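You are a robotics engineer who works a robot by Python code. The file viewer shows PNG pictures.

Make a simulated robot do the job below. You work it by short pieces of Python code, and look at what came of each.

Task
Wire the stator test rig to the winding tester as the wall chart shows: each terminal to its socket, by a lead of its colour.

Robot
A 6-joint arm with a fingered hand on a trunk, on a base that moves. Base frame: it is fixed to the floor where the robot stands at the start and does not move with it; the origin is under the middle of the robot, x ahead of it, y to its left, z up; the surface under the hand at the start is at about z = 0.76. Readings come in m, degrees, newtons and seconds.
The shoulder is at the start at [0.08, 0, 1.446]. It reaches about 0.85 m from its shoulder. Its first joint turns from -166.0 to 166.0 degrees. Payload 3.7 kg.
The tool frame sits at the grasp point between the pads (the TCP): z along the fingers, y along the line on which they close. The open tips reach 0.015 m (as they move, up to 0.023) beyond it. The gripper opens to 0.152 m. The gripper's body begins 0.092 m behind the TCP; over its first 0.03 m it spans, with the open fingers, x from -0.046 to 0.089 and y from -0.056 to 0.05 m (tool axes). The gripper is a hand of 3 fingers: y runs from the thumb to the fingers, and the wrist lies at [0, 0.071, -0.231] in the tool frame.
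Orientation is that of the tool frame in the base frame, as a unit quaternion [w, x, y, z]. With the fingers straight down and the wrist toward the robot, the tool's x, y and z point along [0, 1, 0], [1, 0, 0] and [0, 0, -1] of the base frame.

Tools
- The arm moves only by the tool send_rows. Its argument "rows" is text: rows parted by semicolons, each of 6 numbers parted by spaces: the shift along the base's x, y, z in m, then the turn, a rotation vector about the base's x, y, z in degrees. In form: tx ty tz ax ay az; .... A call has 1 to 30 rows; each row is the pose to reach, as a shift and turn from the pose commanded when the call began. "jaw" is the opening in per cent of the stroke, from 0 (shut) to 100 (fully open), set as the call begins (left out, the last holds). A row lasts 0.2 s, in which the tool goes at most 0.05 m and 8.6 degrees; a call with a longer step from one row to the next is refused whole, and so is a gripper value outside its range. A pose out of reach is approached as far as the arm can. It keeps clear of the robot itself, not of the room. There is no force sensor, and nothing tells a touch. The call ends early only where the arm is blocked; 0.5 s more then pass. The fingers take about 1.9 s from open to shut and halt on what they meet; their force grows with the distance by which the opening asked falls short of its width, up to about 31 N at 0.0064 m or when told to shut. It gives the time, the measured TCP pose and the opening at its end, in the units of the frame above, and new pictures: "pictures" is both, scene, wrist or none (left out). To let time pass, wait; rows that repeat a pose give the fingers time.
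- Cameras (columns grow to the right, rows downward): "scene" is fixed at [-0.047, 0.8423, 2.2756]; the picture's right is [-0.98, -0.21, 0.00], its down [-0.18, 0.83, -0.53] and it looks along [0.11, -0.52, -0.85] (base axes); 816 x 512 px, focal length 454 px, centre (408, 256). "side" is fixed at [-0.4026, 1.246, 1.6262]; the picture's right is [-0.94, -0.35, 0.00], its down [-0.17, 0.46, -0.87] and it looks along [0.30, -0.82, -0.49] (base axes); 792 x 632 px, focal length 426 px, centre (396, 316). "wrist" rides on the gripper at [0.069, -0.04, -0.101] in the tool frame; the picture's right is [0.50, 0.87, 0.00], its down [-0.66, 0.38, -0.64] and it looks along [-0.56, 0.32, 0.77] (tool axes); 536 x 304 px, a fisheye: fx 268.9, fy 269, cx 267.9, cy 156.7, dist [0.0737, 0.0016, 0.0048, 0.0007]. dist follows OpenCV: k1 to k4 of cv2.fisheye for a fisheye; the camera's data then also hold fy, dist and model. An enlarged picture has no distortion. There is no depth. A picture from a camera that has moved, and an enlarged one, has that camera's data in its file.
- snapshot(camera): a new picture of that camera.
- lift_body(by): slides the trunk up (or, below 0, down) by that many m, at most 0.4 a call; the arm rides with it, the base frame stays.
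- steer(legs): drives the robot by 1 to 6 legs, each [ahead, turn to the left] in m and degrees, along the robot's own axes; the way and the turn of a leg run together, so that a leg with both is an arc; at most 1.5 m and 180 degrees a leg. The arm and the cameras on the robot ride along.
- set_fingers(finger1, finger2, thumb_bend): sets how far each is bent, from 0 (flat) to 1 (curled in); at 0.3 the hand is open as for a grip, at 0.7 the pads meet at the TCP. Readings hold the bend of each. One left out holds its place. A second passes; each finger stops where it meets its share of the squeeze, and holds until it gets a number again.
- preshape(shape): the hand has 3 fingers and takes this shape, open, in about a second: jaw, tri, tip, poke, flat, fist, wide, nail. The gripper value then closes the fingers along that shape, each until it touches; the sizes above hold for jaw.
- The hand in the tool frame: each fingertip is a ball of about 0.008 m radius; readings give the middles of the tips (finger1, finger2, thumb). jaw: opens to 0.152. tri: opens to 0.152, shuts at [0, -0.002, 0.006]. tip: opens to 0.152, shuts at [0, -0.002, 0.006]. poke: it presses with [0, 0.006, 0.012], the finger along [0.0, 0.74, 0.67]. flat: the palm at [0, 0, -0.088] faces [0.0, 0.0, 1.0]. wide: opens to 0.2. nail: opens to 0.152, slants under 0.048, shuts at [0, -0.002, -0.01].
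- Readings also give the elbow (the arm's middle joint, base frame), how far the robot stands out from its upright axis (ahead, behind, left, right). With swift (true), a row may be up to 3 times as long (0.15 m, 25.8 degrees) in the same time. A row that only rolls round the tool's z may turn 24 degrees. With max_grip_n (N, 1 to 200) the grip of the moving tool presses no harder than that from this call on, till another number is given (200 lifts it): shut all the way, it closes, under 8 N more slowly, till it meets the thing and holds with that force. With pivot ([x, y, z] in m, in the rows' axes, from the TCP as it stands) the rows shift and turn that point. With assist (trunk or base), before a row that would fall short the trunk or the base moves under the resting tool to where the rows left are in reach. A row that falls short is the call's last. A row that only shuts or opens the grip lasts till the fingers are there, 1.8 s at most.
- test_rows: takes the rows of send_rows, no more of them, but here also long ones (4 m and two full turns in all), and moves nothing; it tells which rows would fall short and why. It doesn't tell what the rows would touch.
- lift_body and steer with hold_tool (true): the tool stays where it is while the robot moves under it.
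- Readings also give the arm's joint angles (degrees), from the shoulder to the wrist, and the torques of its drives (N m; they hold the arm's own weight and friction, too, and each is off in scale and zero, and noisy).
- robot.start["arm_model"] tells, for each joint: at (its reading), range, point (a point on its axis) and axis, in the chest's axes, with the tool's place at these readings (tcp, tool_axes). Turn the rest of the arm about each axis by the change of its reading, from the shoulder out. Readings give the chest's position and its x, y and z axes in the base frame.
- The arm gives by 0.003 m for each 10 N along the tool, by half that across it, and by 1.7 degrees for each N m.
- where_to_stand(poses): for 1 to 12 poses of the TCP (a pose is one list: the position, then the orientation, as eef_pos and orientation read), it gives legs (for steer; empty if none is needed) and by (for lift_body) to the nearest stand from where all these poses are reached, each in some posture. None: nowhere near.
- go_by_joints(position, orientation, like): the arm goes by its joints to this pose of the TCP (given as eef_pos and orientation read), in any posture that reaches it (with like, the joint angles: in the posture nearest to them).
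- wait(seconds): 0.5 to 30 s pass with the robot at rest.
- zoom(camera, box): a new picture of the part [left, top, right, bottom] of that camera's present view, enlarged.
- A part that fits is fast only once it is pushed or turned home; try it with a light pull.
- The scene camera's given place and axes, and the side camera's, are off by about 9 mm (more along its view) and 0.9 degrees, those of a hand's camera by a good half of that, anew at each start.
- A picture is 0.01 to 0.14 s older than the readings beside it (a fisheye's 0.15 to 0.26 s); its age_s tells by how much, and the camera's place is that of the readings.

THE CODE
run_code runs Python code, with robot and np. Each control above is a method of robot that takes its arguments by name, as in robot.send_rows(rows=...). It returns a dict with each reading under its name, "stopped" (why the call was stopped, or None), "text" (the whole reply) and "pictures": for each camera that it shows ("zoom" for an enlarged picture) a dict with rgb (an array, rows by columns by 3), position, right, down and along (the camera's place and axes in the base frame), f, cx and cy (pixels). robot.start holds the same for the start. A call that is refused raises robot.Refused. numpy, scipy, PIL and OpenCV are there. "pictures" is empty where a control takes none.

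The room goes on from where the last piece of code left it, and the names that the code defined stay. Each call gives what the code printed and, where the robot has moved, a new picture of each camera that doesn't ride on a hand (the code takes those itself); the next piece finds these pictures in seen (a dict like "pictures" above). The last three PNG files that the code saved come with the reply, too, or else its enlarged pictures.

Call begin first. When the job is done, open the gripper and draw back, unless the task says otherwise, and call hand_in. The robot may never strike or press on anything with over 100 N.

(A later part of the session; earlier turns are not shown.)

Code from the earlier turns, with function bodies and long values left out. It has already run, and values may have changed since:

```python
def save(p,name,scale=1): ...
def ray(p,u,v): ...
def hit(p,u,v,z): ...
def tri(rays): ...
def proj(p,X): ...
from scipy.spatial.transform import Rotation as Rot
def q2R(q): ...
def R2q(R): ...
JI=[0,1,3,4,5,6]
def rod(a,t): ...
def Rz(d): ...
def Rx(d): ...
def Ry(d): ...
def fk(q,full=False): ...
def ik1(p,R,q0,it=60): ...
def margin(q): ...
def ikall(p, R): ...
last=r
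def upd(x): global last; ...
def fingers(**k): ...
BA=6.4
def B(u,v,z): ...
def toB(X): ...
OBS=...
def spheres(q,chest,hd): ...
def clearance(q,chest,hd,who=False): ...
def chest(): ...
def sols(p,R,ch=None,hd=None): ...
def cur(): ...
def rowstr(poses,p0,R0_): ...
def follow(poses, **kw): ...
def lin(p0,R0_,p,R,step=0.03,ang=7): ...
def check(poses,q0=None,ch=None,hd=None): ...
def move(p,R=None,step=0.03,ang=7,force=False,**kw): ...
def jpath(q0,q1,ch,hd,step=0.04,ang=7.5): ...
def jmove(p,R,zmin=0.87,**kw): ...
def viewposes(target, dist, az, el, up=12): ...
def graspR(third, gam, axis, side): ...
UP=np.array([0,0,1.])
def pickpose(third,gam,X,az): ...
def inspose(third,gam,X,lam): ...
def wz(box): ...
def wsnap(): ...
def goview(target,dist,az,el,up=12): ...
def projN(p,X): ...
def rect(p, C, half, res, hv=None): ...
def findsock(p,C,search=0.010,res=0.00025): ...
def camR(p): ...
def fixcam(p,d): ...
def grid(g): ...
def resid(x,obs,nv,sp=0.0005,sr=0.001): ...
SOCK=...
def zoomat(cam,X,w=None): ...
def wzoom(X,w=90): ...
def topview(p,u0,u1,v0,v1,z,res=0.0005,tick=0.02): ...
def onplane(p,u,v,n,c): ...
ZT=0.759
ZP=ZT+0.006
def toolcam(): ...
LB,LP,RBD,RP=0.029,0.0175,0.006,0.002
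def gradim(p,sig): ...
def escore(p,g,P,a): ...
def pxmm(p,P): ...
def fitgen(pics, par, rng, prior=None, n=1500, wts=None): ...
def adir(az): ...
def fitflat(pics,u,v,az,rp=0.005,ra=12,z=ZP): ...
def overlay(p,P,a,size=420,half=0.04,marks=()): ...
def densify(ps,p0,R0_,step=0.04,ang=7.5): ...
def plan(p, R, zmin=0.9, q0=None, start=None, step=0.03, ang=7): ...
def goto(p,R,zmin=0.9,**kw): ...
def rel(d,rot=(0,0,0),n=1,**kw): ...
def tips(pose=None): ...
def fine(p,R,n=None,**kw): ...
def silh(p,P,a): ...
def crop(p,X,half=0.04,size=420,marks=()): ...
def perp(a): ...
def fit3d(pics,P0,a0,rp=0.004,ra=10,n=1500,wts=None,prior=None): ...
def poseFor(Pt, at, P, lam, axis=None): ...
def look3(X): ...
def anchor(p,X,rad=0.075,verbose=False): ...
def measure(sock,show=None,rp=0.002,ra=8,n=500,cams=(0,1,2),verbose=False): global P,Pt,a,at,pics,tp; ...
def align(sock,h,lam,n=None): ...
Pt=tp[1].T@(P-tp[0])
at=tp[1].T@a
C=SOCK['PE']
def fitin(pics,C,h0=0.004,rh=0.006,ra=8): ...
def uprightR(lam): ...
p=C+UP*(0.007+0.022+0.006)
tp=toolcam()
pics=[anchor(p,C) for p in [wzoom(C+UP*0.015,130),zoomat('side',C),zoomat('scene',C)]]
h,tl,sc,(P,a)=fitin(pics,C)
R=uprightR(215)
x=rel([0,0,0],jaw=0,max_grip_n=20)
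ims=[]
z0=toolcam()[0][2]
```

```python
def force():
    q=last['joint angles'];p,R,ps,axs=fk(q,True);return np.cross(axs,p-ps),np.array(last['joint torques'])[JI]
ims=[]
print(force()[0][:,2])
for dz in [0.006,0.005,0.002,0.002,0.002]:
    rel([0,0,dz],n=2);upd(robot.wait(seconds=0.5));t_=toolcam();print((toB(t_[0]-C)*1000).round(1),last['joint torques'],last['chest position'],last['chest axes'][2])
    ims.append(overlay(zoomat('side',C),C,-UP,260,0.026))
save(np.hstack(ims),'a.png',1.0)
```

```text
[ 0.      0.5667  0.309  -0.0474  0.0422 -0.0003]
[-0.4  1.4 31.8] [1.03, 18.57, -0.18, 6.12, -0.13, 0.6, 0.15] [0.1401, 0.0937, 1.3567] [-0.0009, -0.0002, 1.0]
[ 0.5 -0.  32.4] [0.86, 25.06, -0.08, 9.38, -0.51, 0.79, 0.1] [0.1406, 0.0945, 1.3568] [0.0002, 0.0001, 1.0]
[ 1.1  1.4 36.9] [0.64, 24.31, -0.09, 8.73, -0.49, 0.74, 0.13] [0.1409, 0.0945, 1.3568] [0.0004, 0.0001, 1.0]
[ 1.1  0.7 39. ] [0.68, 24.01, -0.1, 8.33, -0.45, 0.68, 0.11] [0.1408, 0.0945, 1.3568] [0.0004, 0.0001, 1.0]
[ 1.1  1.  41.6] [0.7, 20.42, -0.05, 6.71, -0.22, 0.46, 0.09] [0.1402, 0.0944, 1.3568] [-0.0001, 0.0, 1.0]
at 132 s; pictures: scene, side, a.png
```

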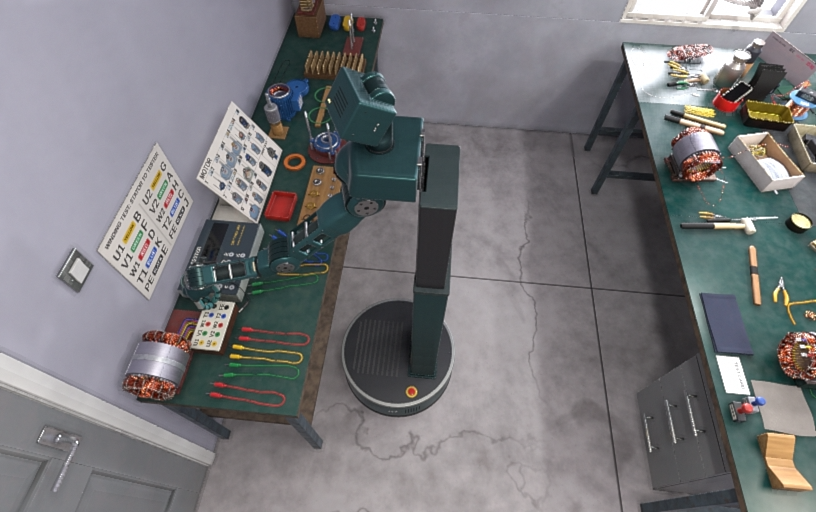

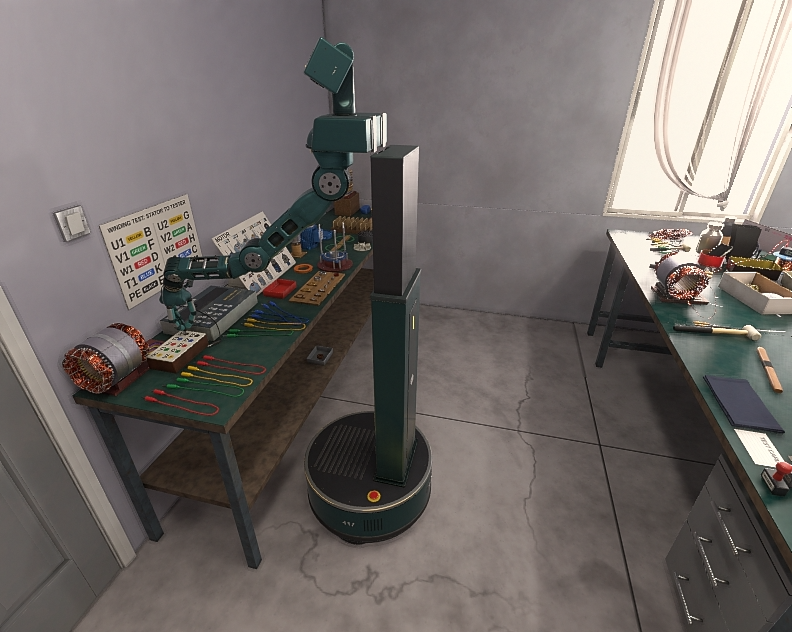

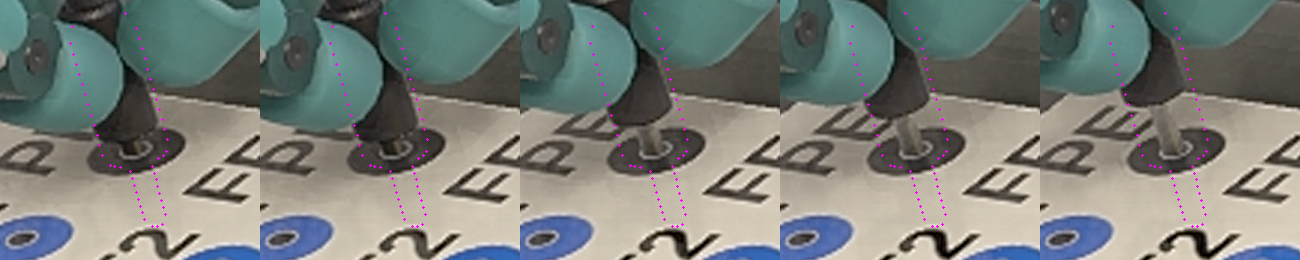

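```python
rel(B(-0.001,-0.0005,0),max_grip_n=31)
ims=[]
for i,dz in enumerate([0.003,0.003,0.003,0.003,0.004,0.004,0.004,0.004,0.003,0.003]):
    rel([0,0,-dz],n=2);upd(robot.wait(seconds=0.5));t_=toolcam();e=toB(t_[0]-C)*1000
    print(e.round(1),last['joint torques'],last['chest axes'][2],np.degrees(toB(t_[1][:,2])[:2]).round(1))
    if i>=2: ims.append(overlay(zoomat('side',C),C,-UP,260,0.026))
    if last['joint torques'][1]<2: break
    if i>3 and abs(e[0])>1: rel(B(-0.0005*np.sign(e[0]),0,0))
while len(ims)<8: ims.append(ims[0]*0)
save(np.vstack([np.hstack(ims[:4]),np.hstack(ims[4:8])]),'a.png',1.0)
```

```text
[-1.6 -1.1 39.2] [0.67, 17.33, -0.21, 5.37, -0.02, 0.17, 0.04] [-0.0003, -0.0001, 1.0] [-0.1  0. ]
[-1.1 -0.6 35.4] [0.67, 18.23, -0.11, 5.67, -0.07, 0.31, 0.07] [-0.0003, -0.0001, 1.0] [-0.2 -0.1]
[-1.1 -0.1 32. ] [0.86, 17.39, -0.15, 5.22, -0.06, 0.28, 0.07] [-0.0005, -0.0001, 1.0] [-0.1 -0.1]
[-1.3  0.2 30.9] [0.61, 15.98, -0.06, 4.21, 0.15, 0.29, 0.09] [-0.0009, -0.0003, 1.0] [-0.1 -0.1]
[-0.   0.8 30.5] [0.58, 13.19, -0.08, 2.93, 0.41, 0.44, 0.17] [-0.002, -0.0007, 1.0] [ 0.1 -0.1]
[-0.4 -1.3 25.9] [0.68, 14.29, -0.13, 3.71, 0.27, 0.54, 0.17] [-0.0018, -0.0006, 1.0] [-0.  -0.1]
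[-0.2 -0.5 26.7] [0.71, 10.84, -0.1, 1.42, 0.6, 0.73, 0.28] [-0.0033, -0.0011, 1.0] [0.3 0.1]
[-0.5 -0.2 24.4] [0.58, 7.06, -0.08, -0.07, 0.89, 0.72, 0.32] [-0.0042, -0.0014, 1.0] [ 0.4 -0. ]
[-0.4 -0.1 24.1] [0.64, 4.42, -0.13, -1.15, 1.07, 0.79, 0.36] [-0.005, -0.0016, 1.0] [ 0.4 -0. ]
[-0.1 -0.3 24.2] [0.79, 1.84, -0.16, -2.37, 1.31, 1.03, 0.46] [-0.0062, -0.002, 1.0] [ 0.6 -0.1]
at 144 s; pictures: scene, side, a.png
```

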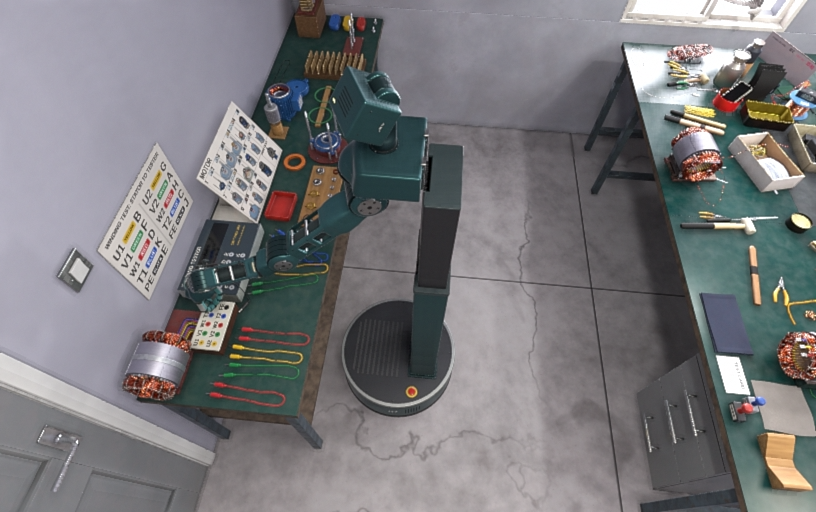

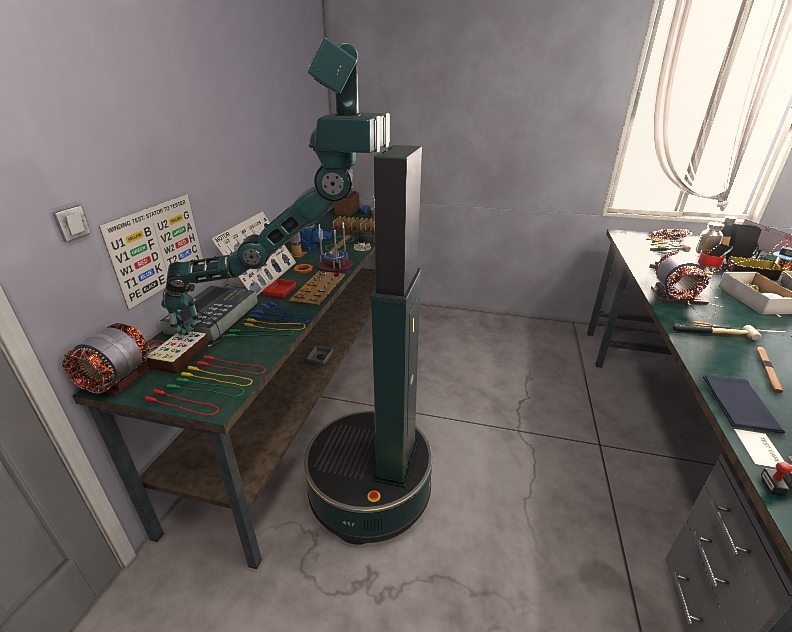

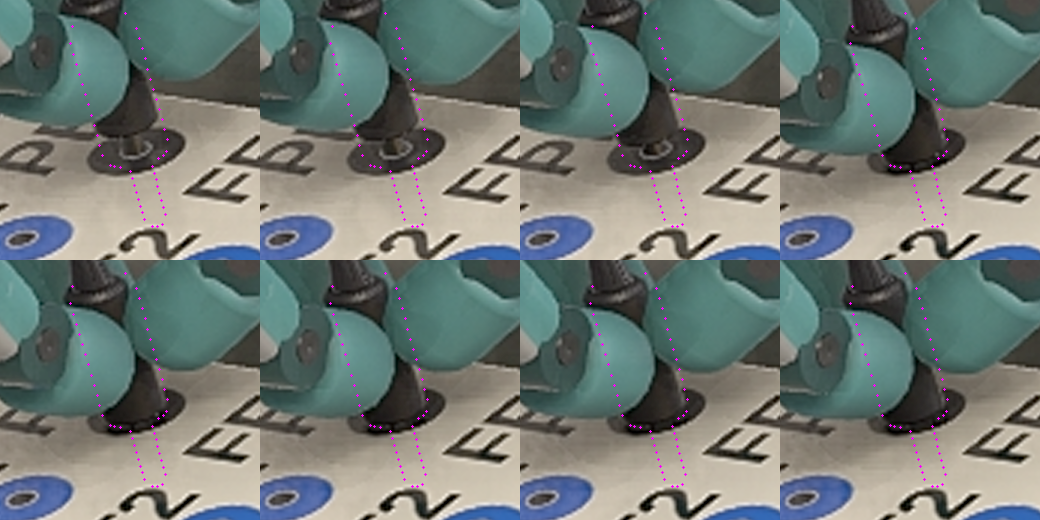

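```python
ims=[]
for dz in [0.018,0.003,0.003]:
    rel(B(0.0005 if dz>0.01 else 0,0,dz),n=4);upd(robot.wait(seconds=0.5));t_=toolcam();print((toB(t_[0]-C)*1000).round(1),last['joint torques'])
    ims.append(overlay(zoomat('side',C),C,-UP,260,0.026))
rel([0,0,-0.005],n=2)
x=rel([0,0,0],jaw=25);upd(robot.wait(seconds=0.5))
pics=[anchor(p,C) for p in [wzoom(C+UP*0.015,130),zoomat('side',C),zoomat('scene',C)]]
h,tl,sc,(P,a)=fitin(pics,C);print(h,tl,sc)
ims+=[overlay(p,P,a,260,0.026) for p in pics[:2]]
save(np.hstack(ims),'a.png')
rel([0,0,0.05],n=5);upd(robot.wait(seconds=0.5))
save(zoomat('side',C+UP*0.04),'b.png');save(zoomat('scene',C+UP*0.04),'c.png')
```

```text
[-0.2 -0.4 26.1] [-0.47, 17.81, -0.17, 5.37, 0.38, 0.45, 0.19]
[-0.4 -0.3 26.5] [0.31, 22.04, -0.03, 8.04, 0.01, 0.45, 0.09]
[-0.3  0.3 26.3] [0.22, 26.96, -0.11, 9.58, -0.42, 0.75, 0.12]
0.0034295641621741616 [-1.7042 -0.3623] 0.32799822909413806
at 153 s; pictures: scene, side, a.png, b.png, c.png
```

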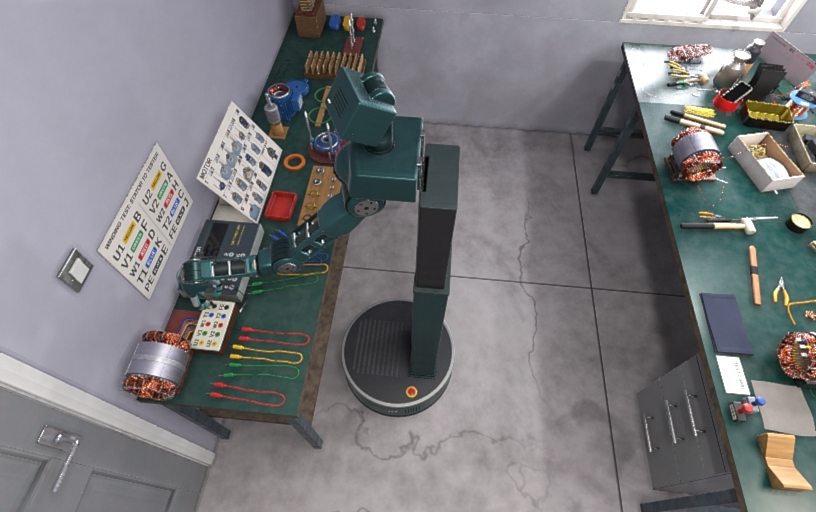

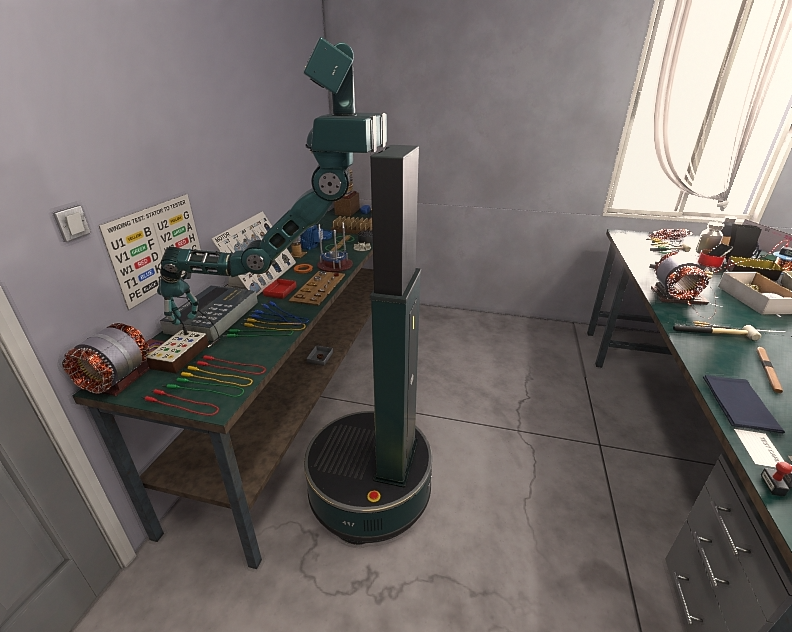

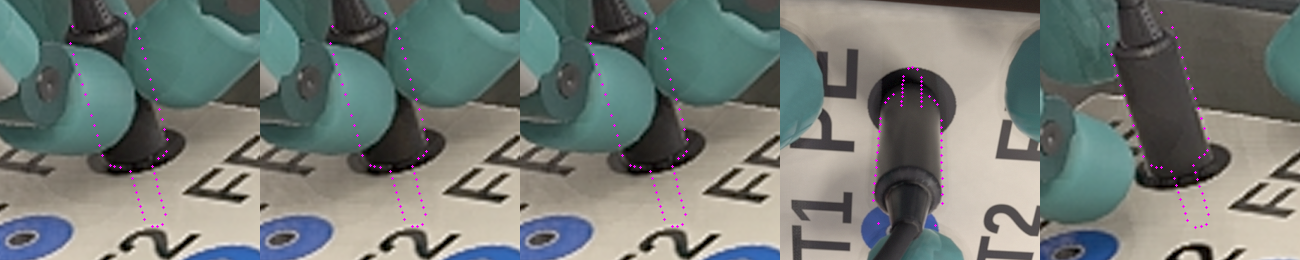

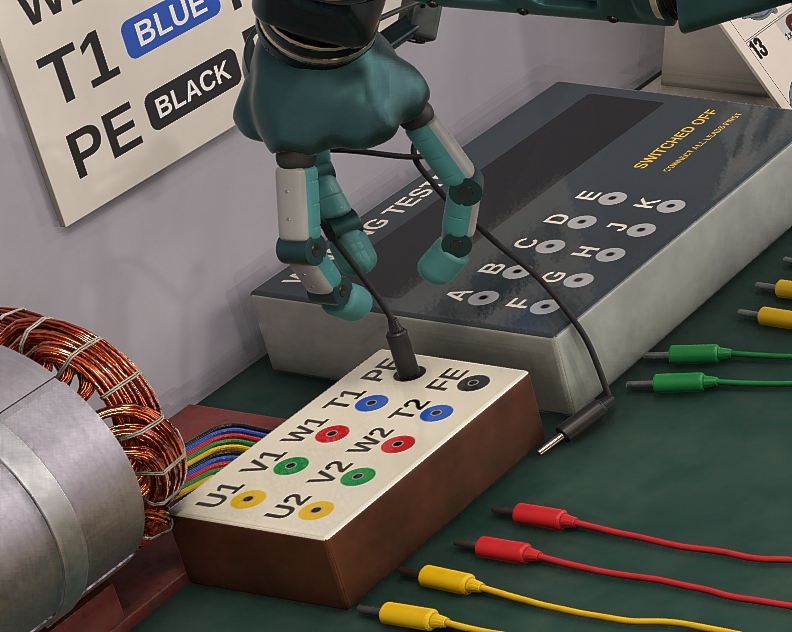

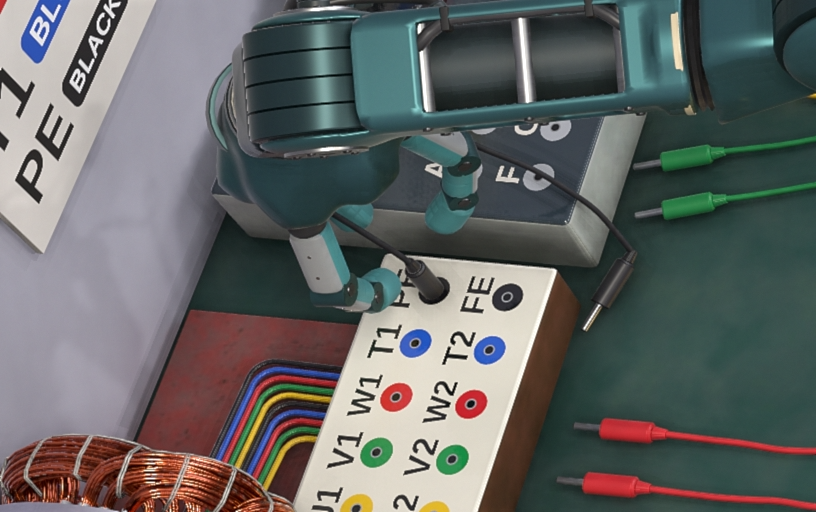

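```python
p0,R0_=cur()
for yaw in (60,-60): print(yaw,sols(p0+UP*0.03,Rz(yaw)@R0_))
print(last['joint angles'])
p,R=pickpose('finger1',45,B(0.72,0.17,0.96),0)
pl=plan(p,R,0.91,step=0.02,ang=6);print(len(pl),check(pl))
follow(pl[:len(pl)//2]);i1=zoomat('side',C+UP*0.06,180)
follow(pl[len(pl)//2:]);upd(robot.wait(seconds=1));i2=zoomat('side',C+UP*0.06,180)
save(np.hstack([i1['rgb'],i2['rgb']]),'a.png',0.85);save(zoomat('scene',B(0.72,0.17,0.8),170),'c.png')
```

```text
60 [array([ -8.7976,  38.6279,   0.    ,  66.037 ,  17.5914, -68.8612, 152.8573])]
-60 []
[-16.7, 40.4, 0.0, 56.2, -27.6, -67.5, -134.2]
42 {'ok': np.True_, 'margin': np.float64(16.5), 'clear': (0.07919601643046642, 'stator', 0), 'jump': 6, 'q': array([ -5. ,  14.6,   0. , 110.6,  32.2, -98.5,  63.8])}
at 163 s; pictures: scene, side, a.png, c.png
```

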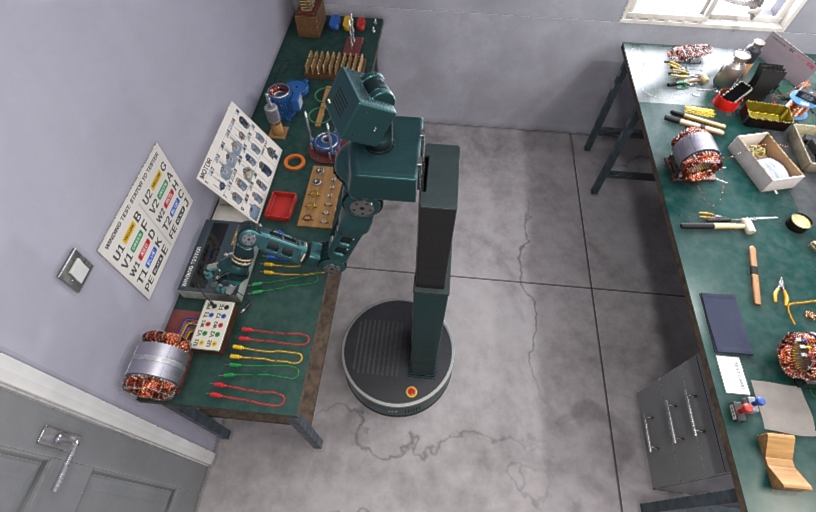

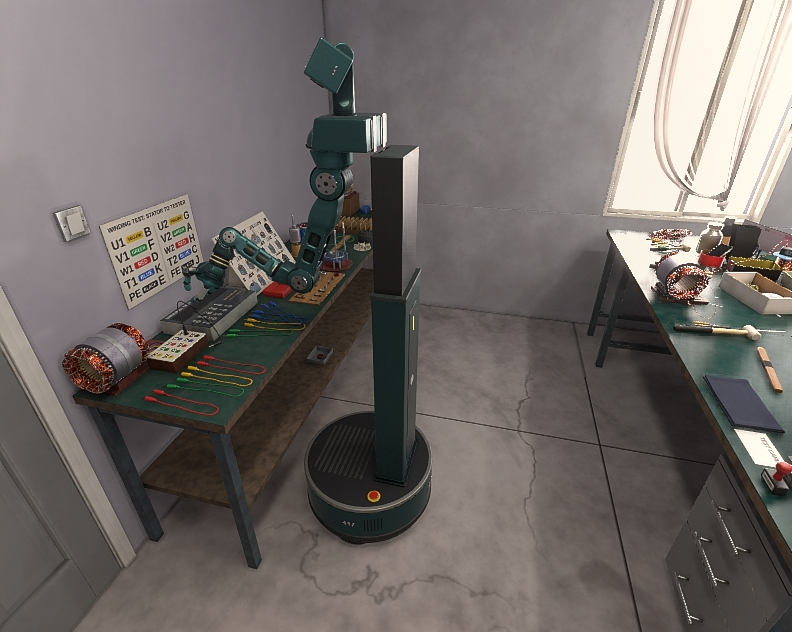

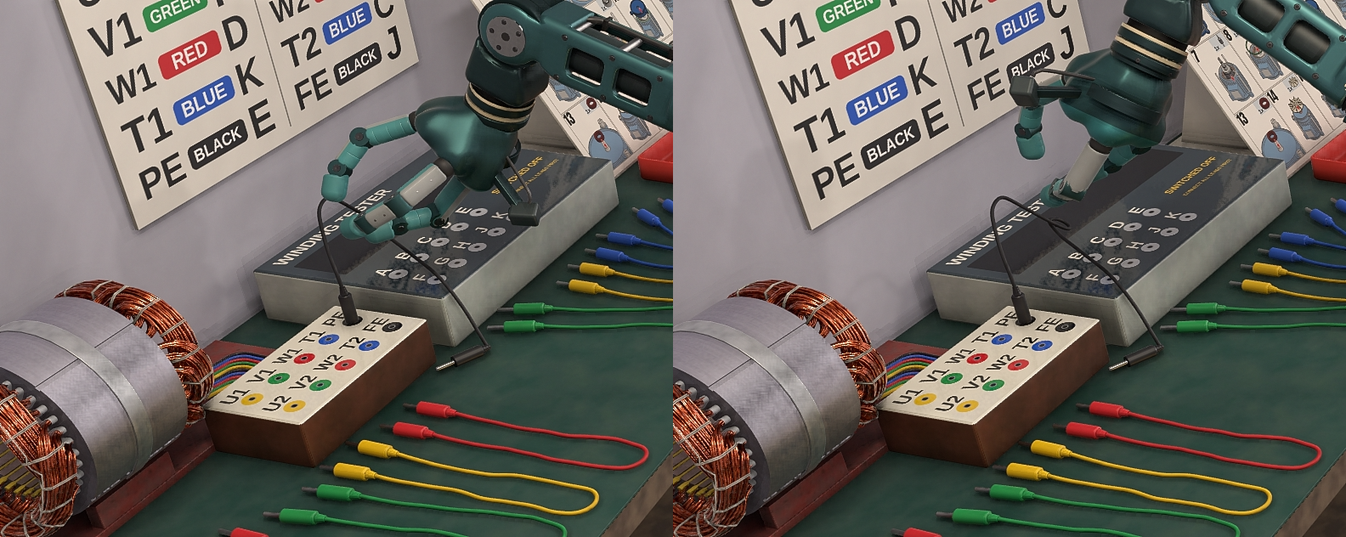

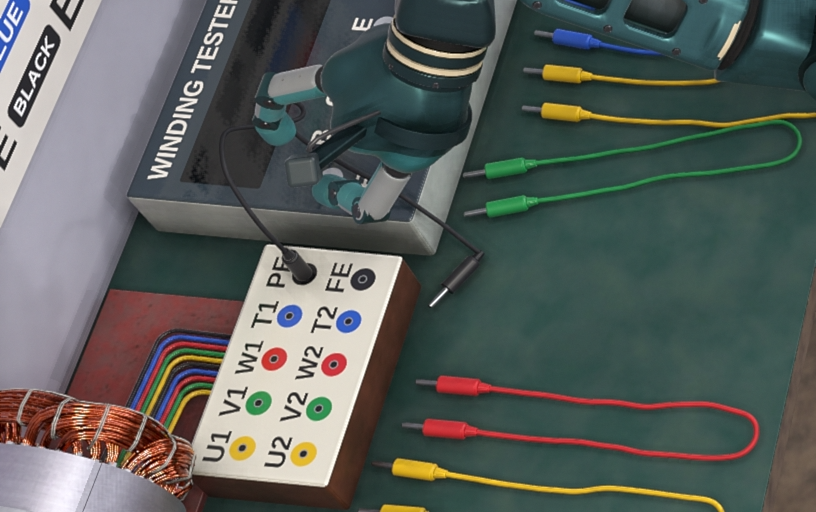

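```python
X=B(0.70,0.19,0.77)
goview(X,0.2,180,65);upd(robot.wait(seconds=0.5));print(last['joint angles'],toB(cur()[0]))
pics=[wzoom(X,130),zoomat('side',X),zoomat('scene',X)]
save(np.hstack([topview(p,0.64,0.75,0.13,0.24,ZP,0.00027,0.01) for p in pics]),'a.png')
save(wsnap(),'b.png',1.5)
```

```text
Traceback (most recent call last):
  File "code38", line 2, in <module>
    goview(X,0.2,180,65);upd(robot.wait(seconds=0.5));print(last['joint angles'],toB(cur()[0]))
    ~~~~~~^^^^^^^^^^^^^^
  File "code14", line 11, in goview
    raise Exception('no view %d'%len(v))
Exception: no view 0
at 163 s; pictures: none, as the robot has not moved
```

```python
X=B(0.70,0.19,0.77)
pics=[zoomat('side',X),zoomat('scene',X)]
save(np.hstack([topview(p,0.64,0.75,0.13,0.24,ZP,0.00022,0.01) for p in pics]),'a.png')
```

```text
at 163 s; pictures: a.png
```

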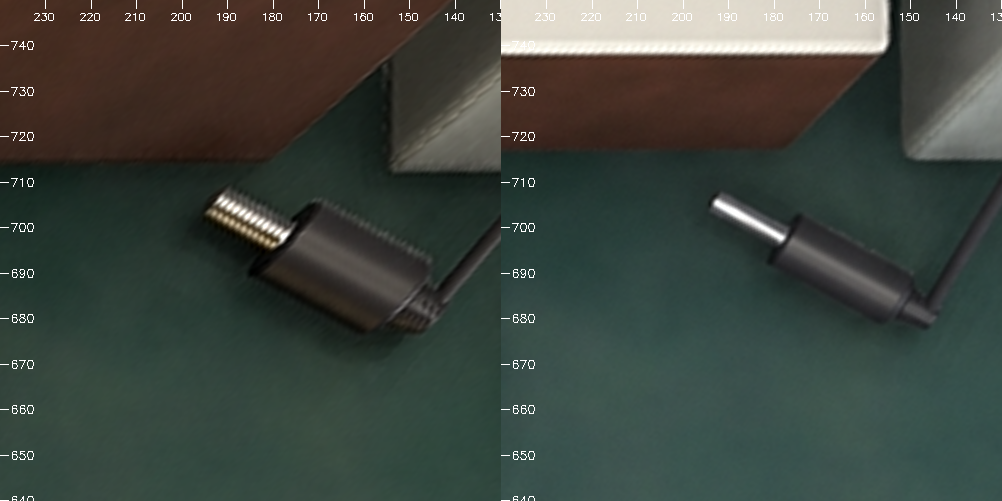

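```python
del OBS['poster']
for i in range(6): OBS['poster%d'%i]=([0.725+0.032*i,-0.56,0.7],[0.97,-0.19,0.76+0.047*(i+1)])
def base(): x=last['robot x, y, heading'];b=toB([x[0],x[1],0]);return b[0],b[1],x[2]-BA
def drive(u,v,hd=0):
    u0,v0,h0=base();d=np.hypot(u-u0,v-v0);a=np.degrees(np.arctan2(v-v0,u-u0))
    if abs((a-h0+180)%360-180)>100: a=(a+360)%360-180;d=-d
    w=lambda t:float((t+180)%360-180)
    upd(robot.steer(legs=[[0,w(a-h0)],[float(d),0],[0,w(hd-a)]]));print('base',np.round(base(),4))
p,R=pickpose('finger1',45,B(0.56,0.12,0.98),0);move(p,R)
drive(0.178,0.0)
ch,hd=chest()
for zt in (1.36,1.28):
  for k in ['E','A','K','U1','T1','FE']:
    s=''
    for lam in (240,255,270,300):
        for g in (30,0):
            c=[q for q in sols(*inspose('finger1',g,SOCK[k]+UP*0.04,lam),np.r_[ch[:2],zt],hd) if clearance(q,np.r_[ch[:2],zt],hd)>0]
            s+='%14s'%('-' if not c else '%d/%d/%d'%(c[0][3],c[0][4],c[0][6]))
    print(zt,k,s)
```

```text
base [ 0.1767 -0.0014 -1.5   ]
1.36 E      74/42/159             -     61/54/140     71/14/158     39/61/121     67/24/140             -     53/37/107
1.36 A      79/-156/3   68/-10/-163     70/43/157             -     55/55/137     66/14/156             -     55/33/121
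1.36 K      86/41/160             -     75/52/143     85/13/158     60/58/129     81/24/142             -     71/37/112
1.36 U1              -             -             -             -             -             -             -             -
1.36 T1      72/3/-154   50/-20/-147     64/33/170    52/-7/-168     50/52/143      52/6/169             -     40/30/127
1.36 FE      86/7/-158   72/-17/-152     79/33/171    74/-5/-171     69/49/149      73/7/168             -     65/28/132
1.28 E      89/35/171             -     78/47/155     84/12/161     62/55/139     80/22/146             -     69/36/117
1.28 A     94/18/-169    81/-9/-166     85/35/170             -     73/48/153     79/13/160     21/60/113     70/31/130
1.28 K              -             -     90/47/157     96/13/162     77/55/144     93/23/148     39/59/114     83/37/121
1.28 U1              -             -             -             -             -             -             -             -
1.28 T1      88/2/-152   67/-17/-153     81/-155/2    69/-6/-170     70/41/161      68/5/171             -     60/26/137
1.28 FE     100/5/-155   85/-15/-157             -             -     85/41/163      86/6/170     55/58/131     79/26/139
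at 172 s; pictures: scene, side
```

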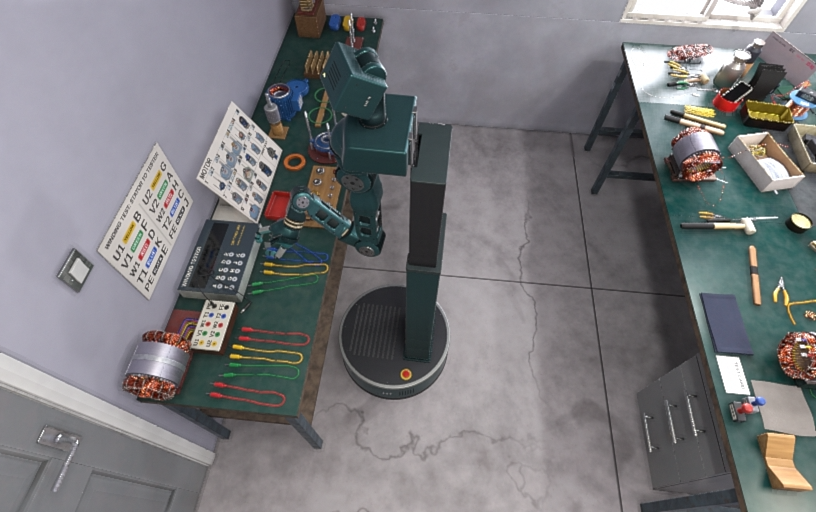

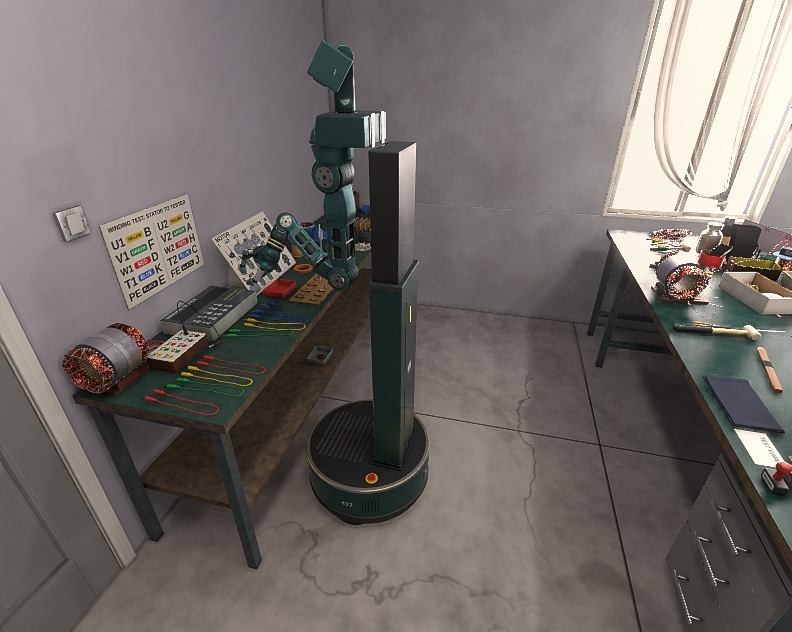

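```python
THIRD='finger1'
def gpoint(third): return Rz(0 if third=='thumb' else 120)@np.array([0,0.0095,0.006])
def pickpose(third,gam,X,az):
    R,_=graspR(third,gam,adir(az),UP);return X-R@gpoint(third),R
def setf(pinch=None,third=None):
    names=['finger1','finger2','thumb_bend'];t=0 if THIRD=='finger1' else 2;k={}
    for i,n in enumerate(names):
        val=third if i==t else pinch
        if val is not None: k[n]=val
    return fingers(**k)
def pinchmid(pose=None):
    T=tips(pose);return (T[1]+T[2])/2 if THIRD=='finger1' else (T[0]+T[1])/2
u,v,az,sc=fitflat(pics,0.6975,0.178,62,0.003,6);print(u,v,az,sc)
PP=B(u,v,ZP);X=PP-adir(az)*0.020;X[2]=ZT+0.0105;azh=az-10
setf(0.56,0.56);setf(0.635,0.6);upd(robot.wait(seconds=1));print(last['bend'],last['fingertips'])
p,R=pickpose(THIRD,35,X-adir(azh)*0.04+UP*0.07,azh);print(sols(p,R),check([pickpose(THIRD,35,X,azh)],sols(p,R)[0]))
goto(p,R,0.88)
p,R=pickpose(THIRD,35,X-adir(azh)*0.028+UP*0.016,azh);move(p,R,step=0.015);upd(robot.wait(seconds=0.5))
pics=[wzoom(X,130),zoomat('side',X),zoomat('scene',X)];print(toB(pinchmid()-X)*1000)
save(np.hstack([overlay(p,PP,adir(az),420,0.05) for p in pics]),'a.png')
```

```text
0.6974163276430273 0.17803942240669637 60.395699372307675 0.5417863114636742
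[0.6, 0.63, 0.63] [[0.0235, 0.0146, 0.0061], [-0.0192, 0.0112, 0.0062], [0.0001, -0.0225, 0.0056]]
[array([   4.4425,    8.2312,    0.    ,   86.8962,   44.8518, -106.3591,   -4.7166])] {'ok': np.True_, 'margin': np.float64(25.5), 'clear': (0.03571677661707467, 'table', 0), 'jump': 26, 'q': array([ -0.7,  15.4,   0. ,  61.3,  43.9, -89.5, -14. ])}
[-17.8837 -22.0132  13.2796]
at 180 s; pictures: scene, side, a.png
```

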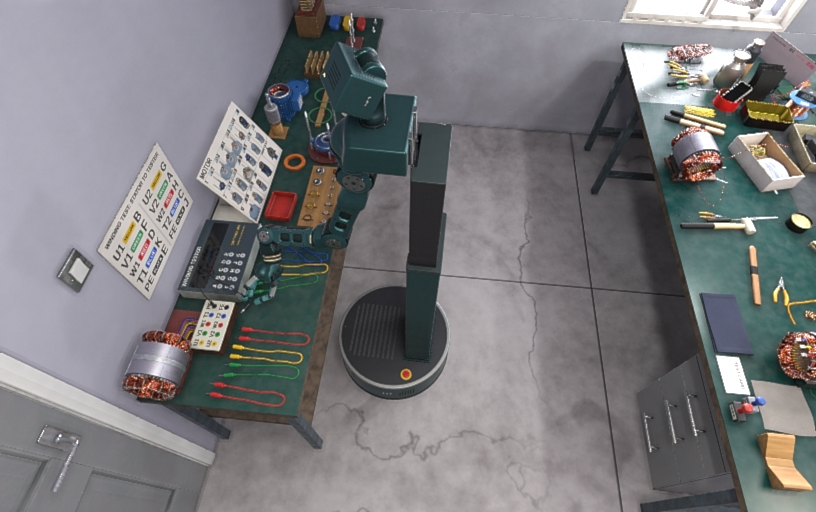

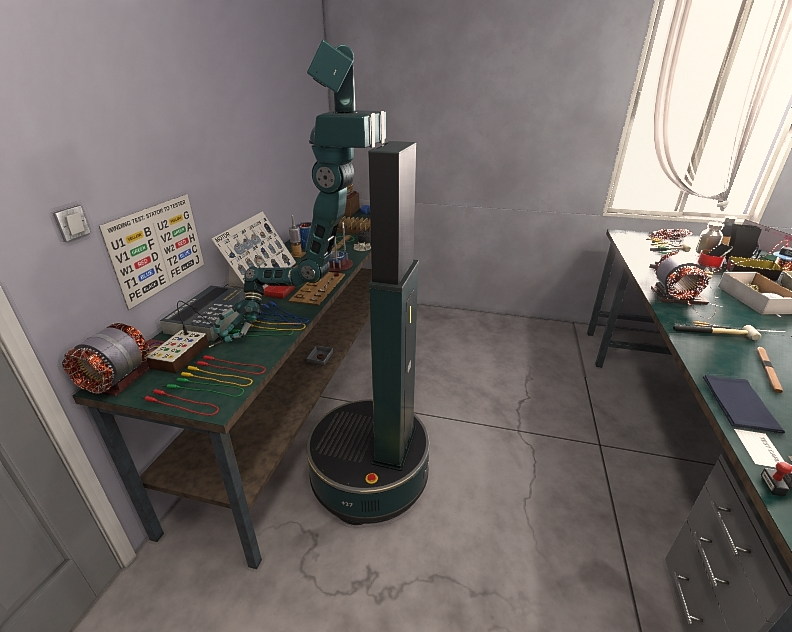

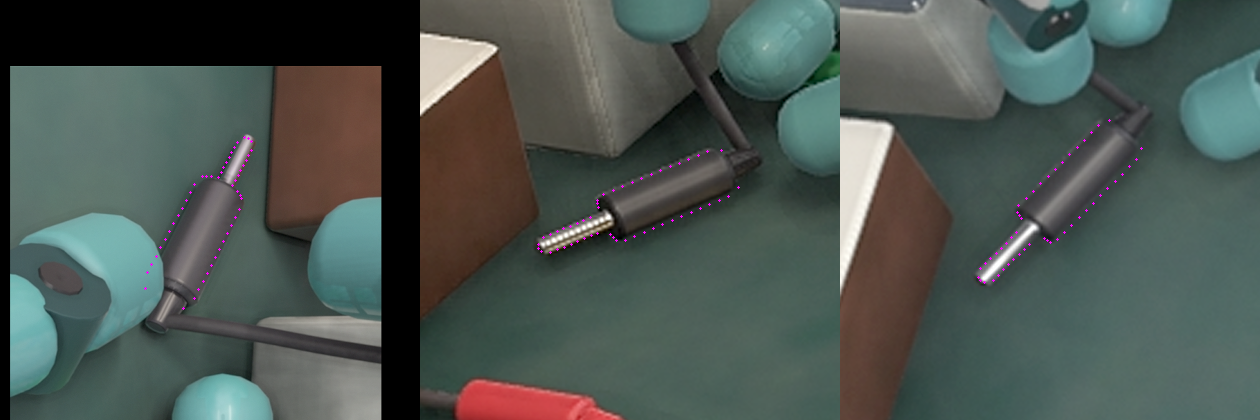

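```python
def tomid(X,n=3):
    upd(robot.wait(seconds=0.5));d=X-pinchmid();return rel(d,n=n)
u,v,az,sc=fitflat(pics,0.6975,0.178,63,0.002,4);print(u,v,az,sc)
PP=B(u,v,ZP);X=PP-adir(az)*0.020;X[2]=ZT+0.0105
tomid(X-adir(azh)*0.012+UP*0.004);tomid(X+UP*0.001);upd(robot.wait(seconds=0.5))
z0=wzoom(X,130);print(toB(pinchmid()-X)*1000)
rel([0,0,-0.0035],max_grip_n=16);setf(0.72);upd(robot.wait(seconds=0.5));print(last['bend'],last['fingertips'],toB(pinchmid()-X)*1000)
z1=wzoom(X,130)
rel(UP*0.03-adir(0)*0.005,n=4);upd(robot.wait(seconds=0.5));print(last['bend'],last['fingertips'])
def inhand(a0,sp=0.020,show=None,cams=(0,1,2),extra=()):
    global Pt,at,pics,P,a,tp
    tp=toolcam();M=pinchmid(tp);T=tips(tp);side=(T[0] if THIRD=='finger1' else T[2])-M;side-=a0*(side@a0);side/=np.linalg.norm(side)
    P0=M+a0*sp-side*0.005;pics=[wzoom(P0,120),zoomat('side',P0),zoomat('scene',P0)]
    P,a,sc=fit3d([pics[i] for i in cams],P0,a0,0.004,12,1500);Pt=tp[1].T@(P-tp[0]);at=tp[1].T@a
    print('inhand sc %.2f gamma %.1f sp %.1f off %.1f'%(sc,np.degrees(np.arccos(at[2])),(P-M)@a*1000,np.linalg.norm(np.cross(M-P,a))*1000),Pt,at)
    if show: save(np.hstack(list(extra)+[overlay(p,P,a,300,0.035) for p in pics]),show)
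inhand(adir(azh+3),show='a.png',extra=[overlay(z1,PP,adir(az),300,0.035)])
```

```text
0.6979080288885128 0.17778198092424186 60.84714429539351 0.4554732168029499
[-1.008   0.0533 -0.3116]
[0.6, 0.65, 0.7] [[0.0235, 0.0146, 0.0061], [-0.0146, 0.0085, 0.0072], [0.0004, -0.0097, 0.0096]] [ 4.486   2.0897 -0.6049]
[0.6, 0.64, 0.7] [[0.0235, 0.0146, 0.0061], [-0.016, 0.0088, 0.0089], [-0.0002, -0.0072, 0.0113]]
inhand sc 0.37 gamma 27.9 sp 17.6 off 5.0 [-0.0065  0.005   0.0278] [0.3384 0.3236 0.8836]
at 187 s; pictures: scene, side, a.png
```

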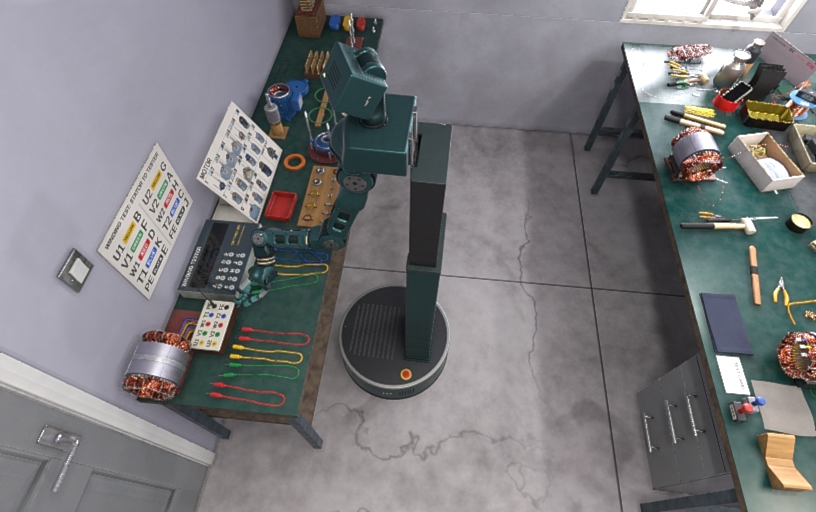

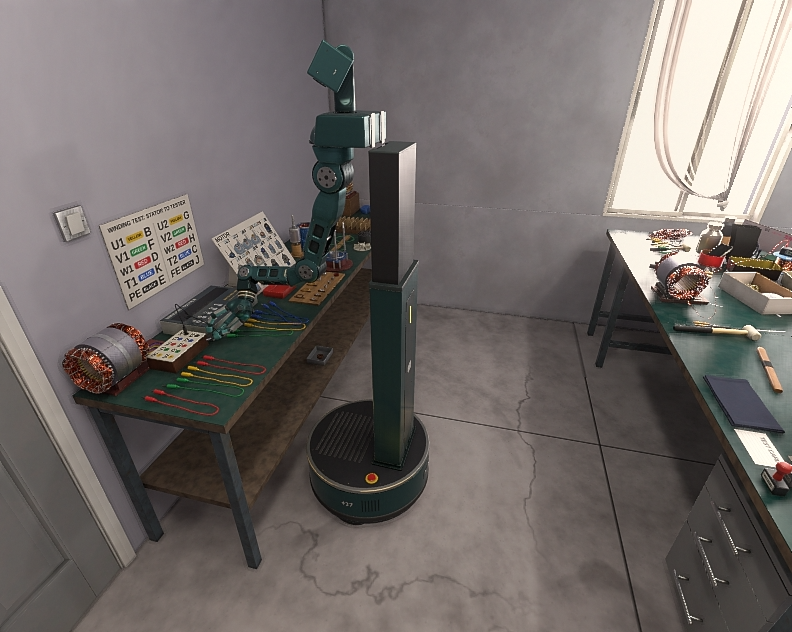

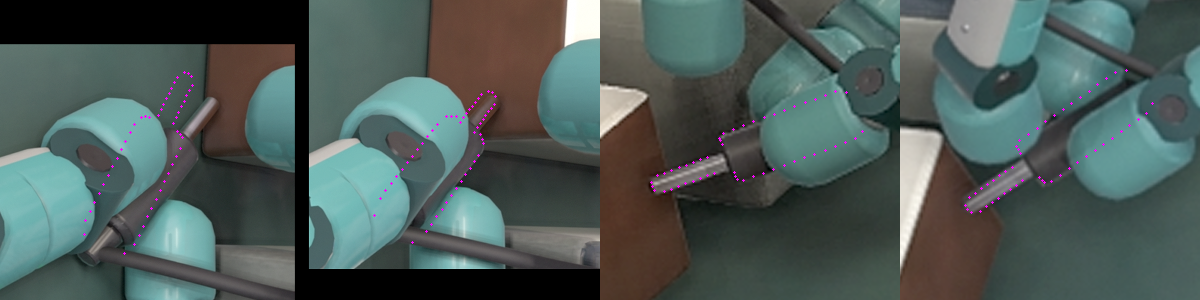

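```python
def poseFor(Pt,at,P,lam,axis=None):
    axis=-UP if axis is None else axis
    f1=np.array([np.cos(np.radians(30)),np.sin(np.radians(30)),0]) if THIRD=='finger1' else np.array([0,-1.,0])
    s=f1-at*(f1@at);s/=np.linalg.norm(s)
    A=np.array([at,s,np.cross(at,s)]).T;sd=adir(lam);W=np.array([axis,sd,np.cross(axis,sd)]).T;R=W@A.T
    return P-R@Pt,R
def twist(pl,at):
    R0_=cur()[1];t=0
    for p,R in pl: t+=np.degrees(Rot.from_matrix(R@R0_.T).as_rotvec())@(R@at);R0_=R
    return t
rel(UP*0.04-adir(0)*0.015,n=4)
p,R=poseFor(Pt,at,SOCK['E']+UP*(LP+0.02),255);print(sols(p,R))
pl=plan(p,R,0.90,step=0.02,ang=6);print(len(pl),check(pl),twist(pl,at))
follow(pl)
measure('E','a.png',rp=0.004,ra=12,n=1500);print(last['fingertips']);save(zoomat('side',B(0.77,0.08,0.88),150),'b.png')
```

```text
[array([ 16.1972,  23.2456,   0.    ,  75.2001,  48.7458, -57.2148, 145.1864])]
33 {'ok': np.True_, 'margin': np.float64(5.6), 'clear': (0.037245142766056796, 'poster3', 1), 'jump': 6, 'q': array([ 16.2,  23.2,   0. ,  75.2,  48.7, -57.2, 145.2])} 104.09204131815534
E tip [-0.5  1.2 17.4] tilt [-6.2  9.6] sc 0.37 moved 2.6mm 11.8deg [3, 5, 5] [0.6, 0.64, 0.7]
[[0.0235, 0.0146, 0.0061], [-0.016, 0.0088, 0.0089], [-0.0002, -0.0072, 0.0113]]
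at 197 s; pictures: scene, side, a.png, b.png
```

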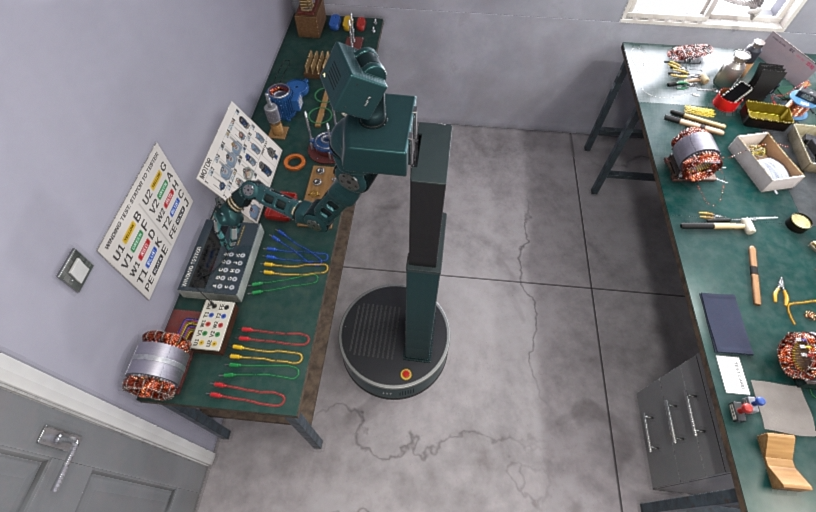

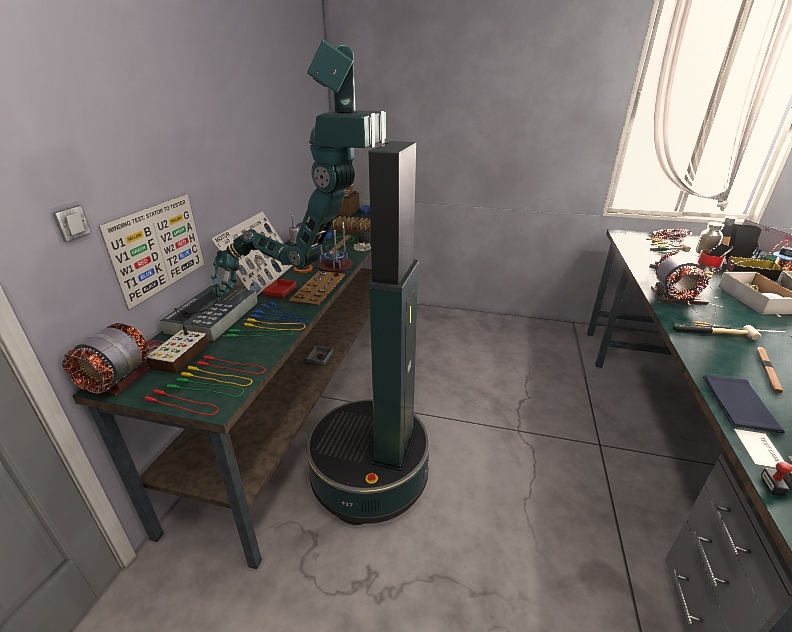

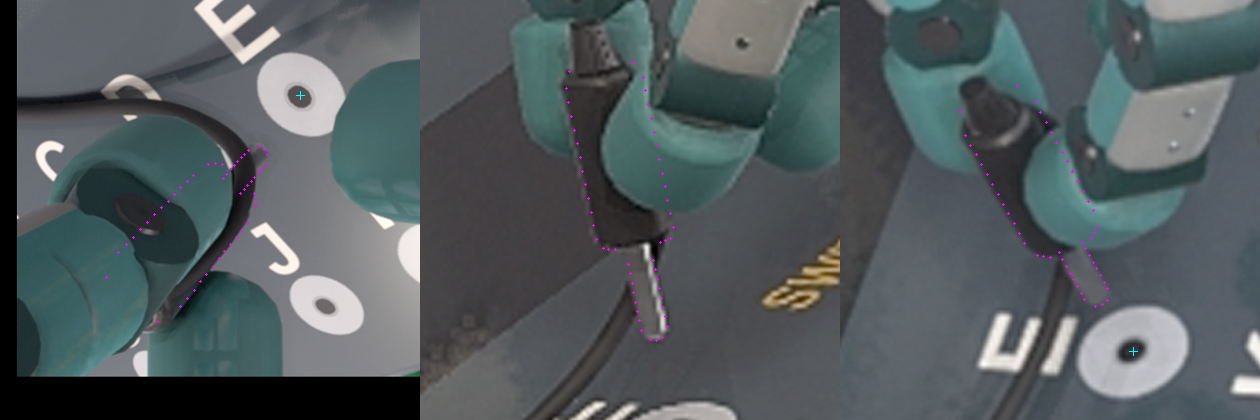

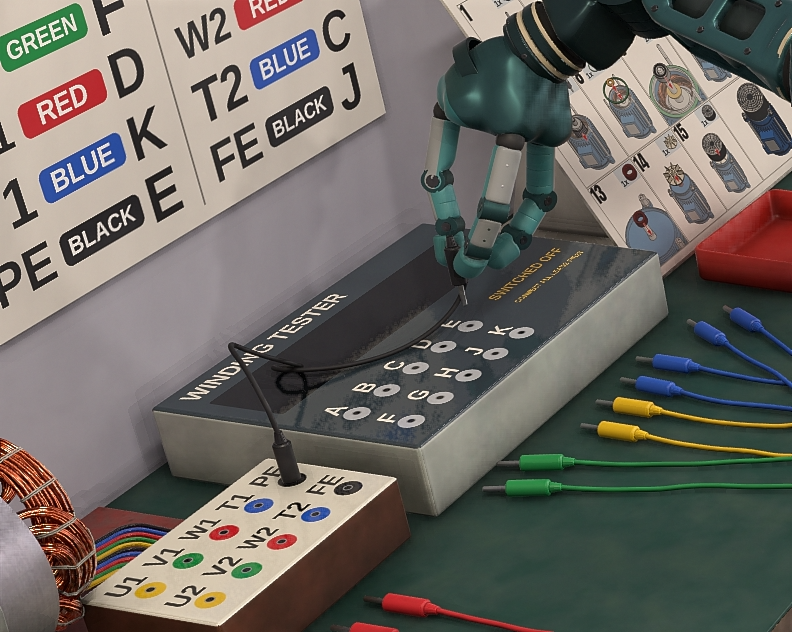

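```python
print(np.degrees(np.arccos(at[2])),at)
align('E',0.010,255);measure('E')
align('E',0.003,255);measure('E','a.png');print(last['joint angles'],last['fingertips'])
```

```text
24.39948330226331 [0.1443 0.3871 0.9107]
E tip [ 1.7  0.6 10.2] tilt [ 1.7 -3.1] sc 0.37 moved 2.5mm 3.5deg [2, 5, 5] [0.6, 0.64, 0.7]
E tip [-0.9  1.5 -0.4] tilt [-1.1  4.2] sc 0.37 moved 2.4mm 4.5deg [3, 5, 5] [0.6, 0.64, 0.7]
[13.1, 17.4, 0.0, 81.8, 42.4, -49.8, 144.7] [[0.0235, 0.0146, 0.0061], [-0.016, 0.0088, 0.0089], [-0.0002, -0.0072, 0.0113]]
at 200 s; pictures: scene, side, a.png
```

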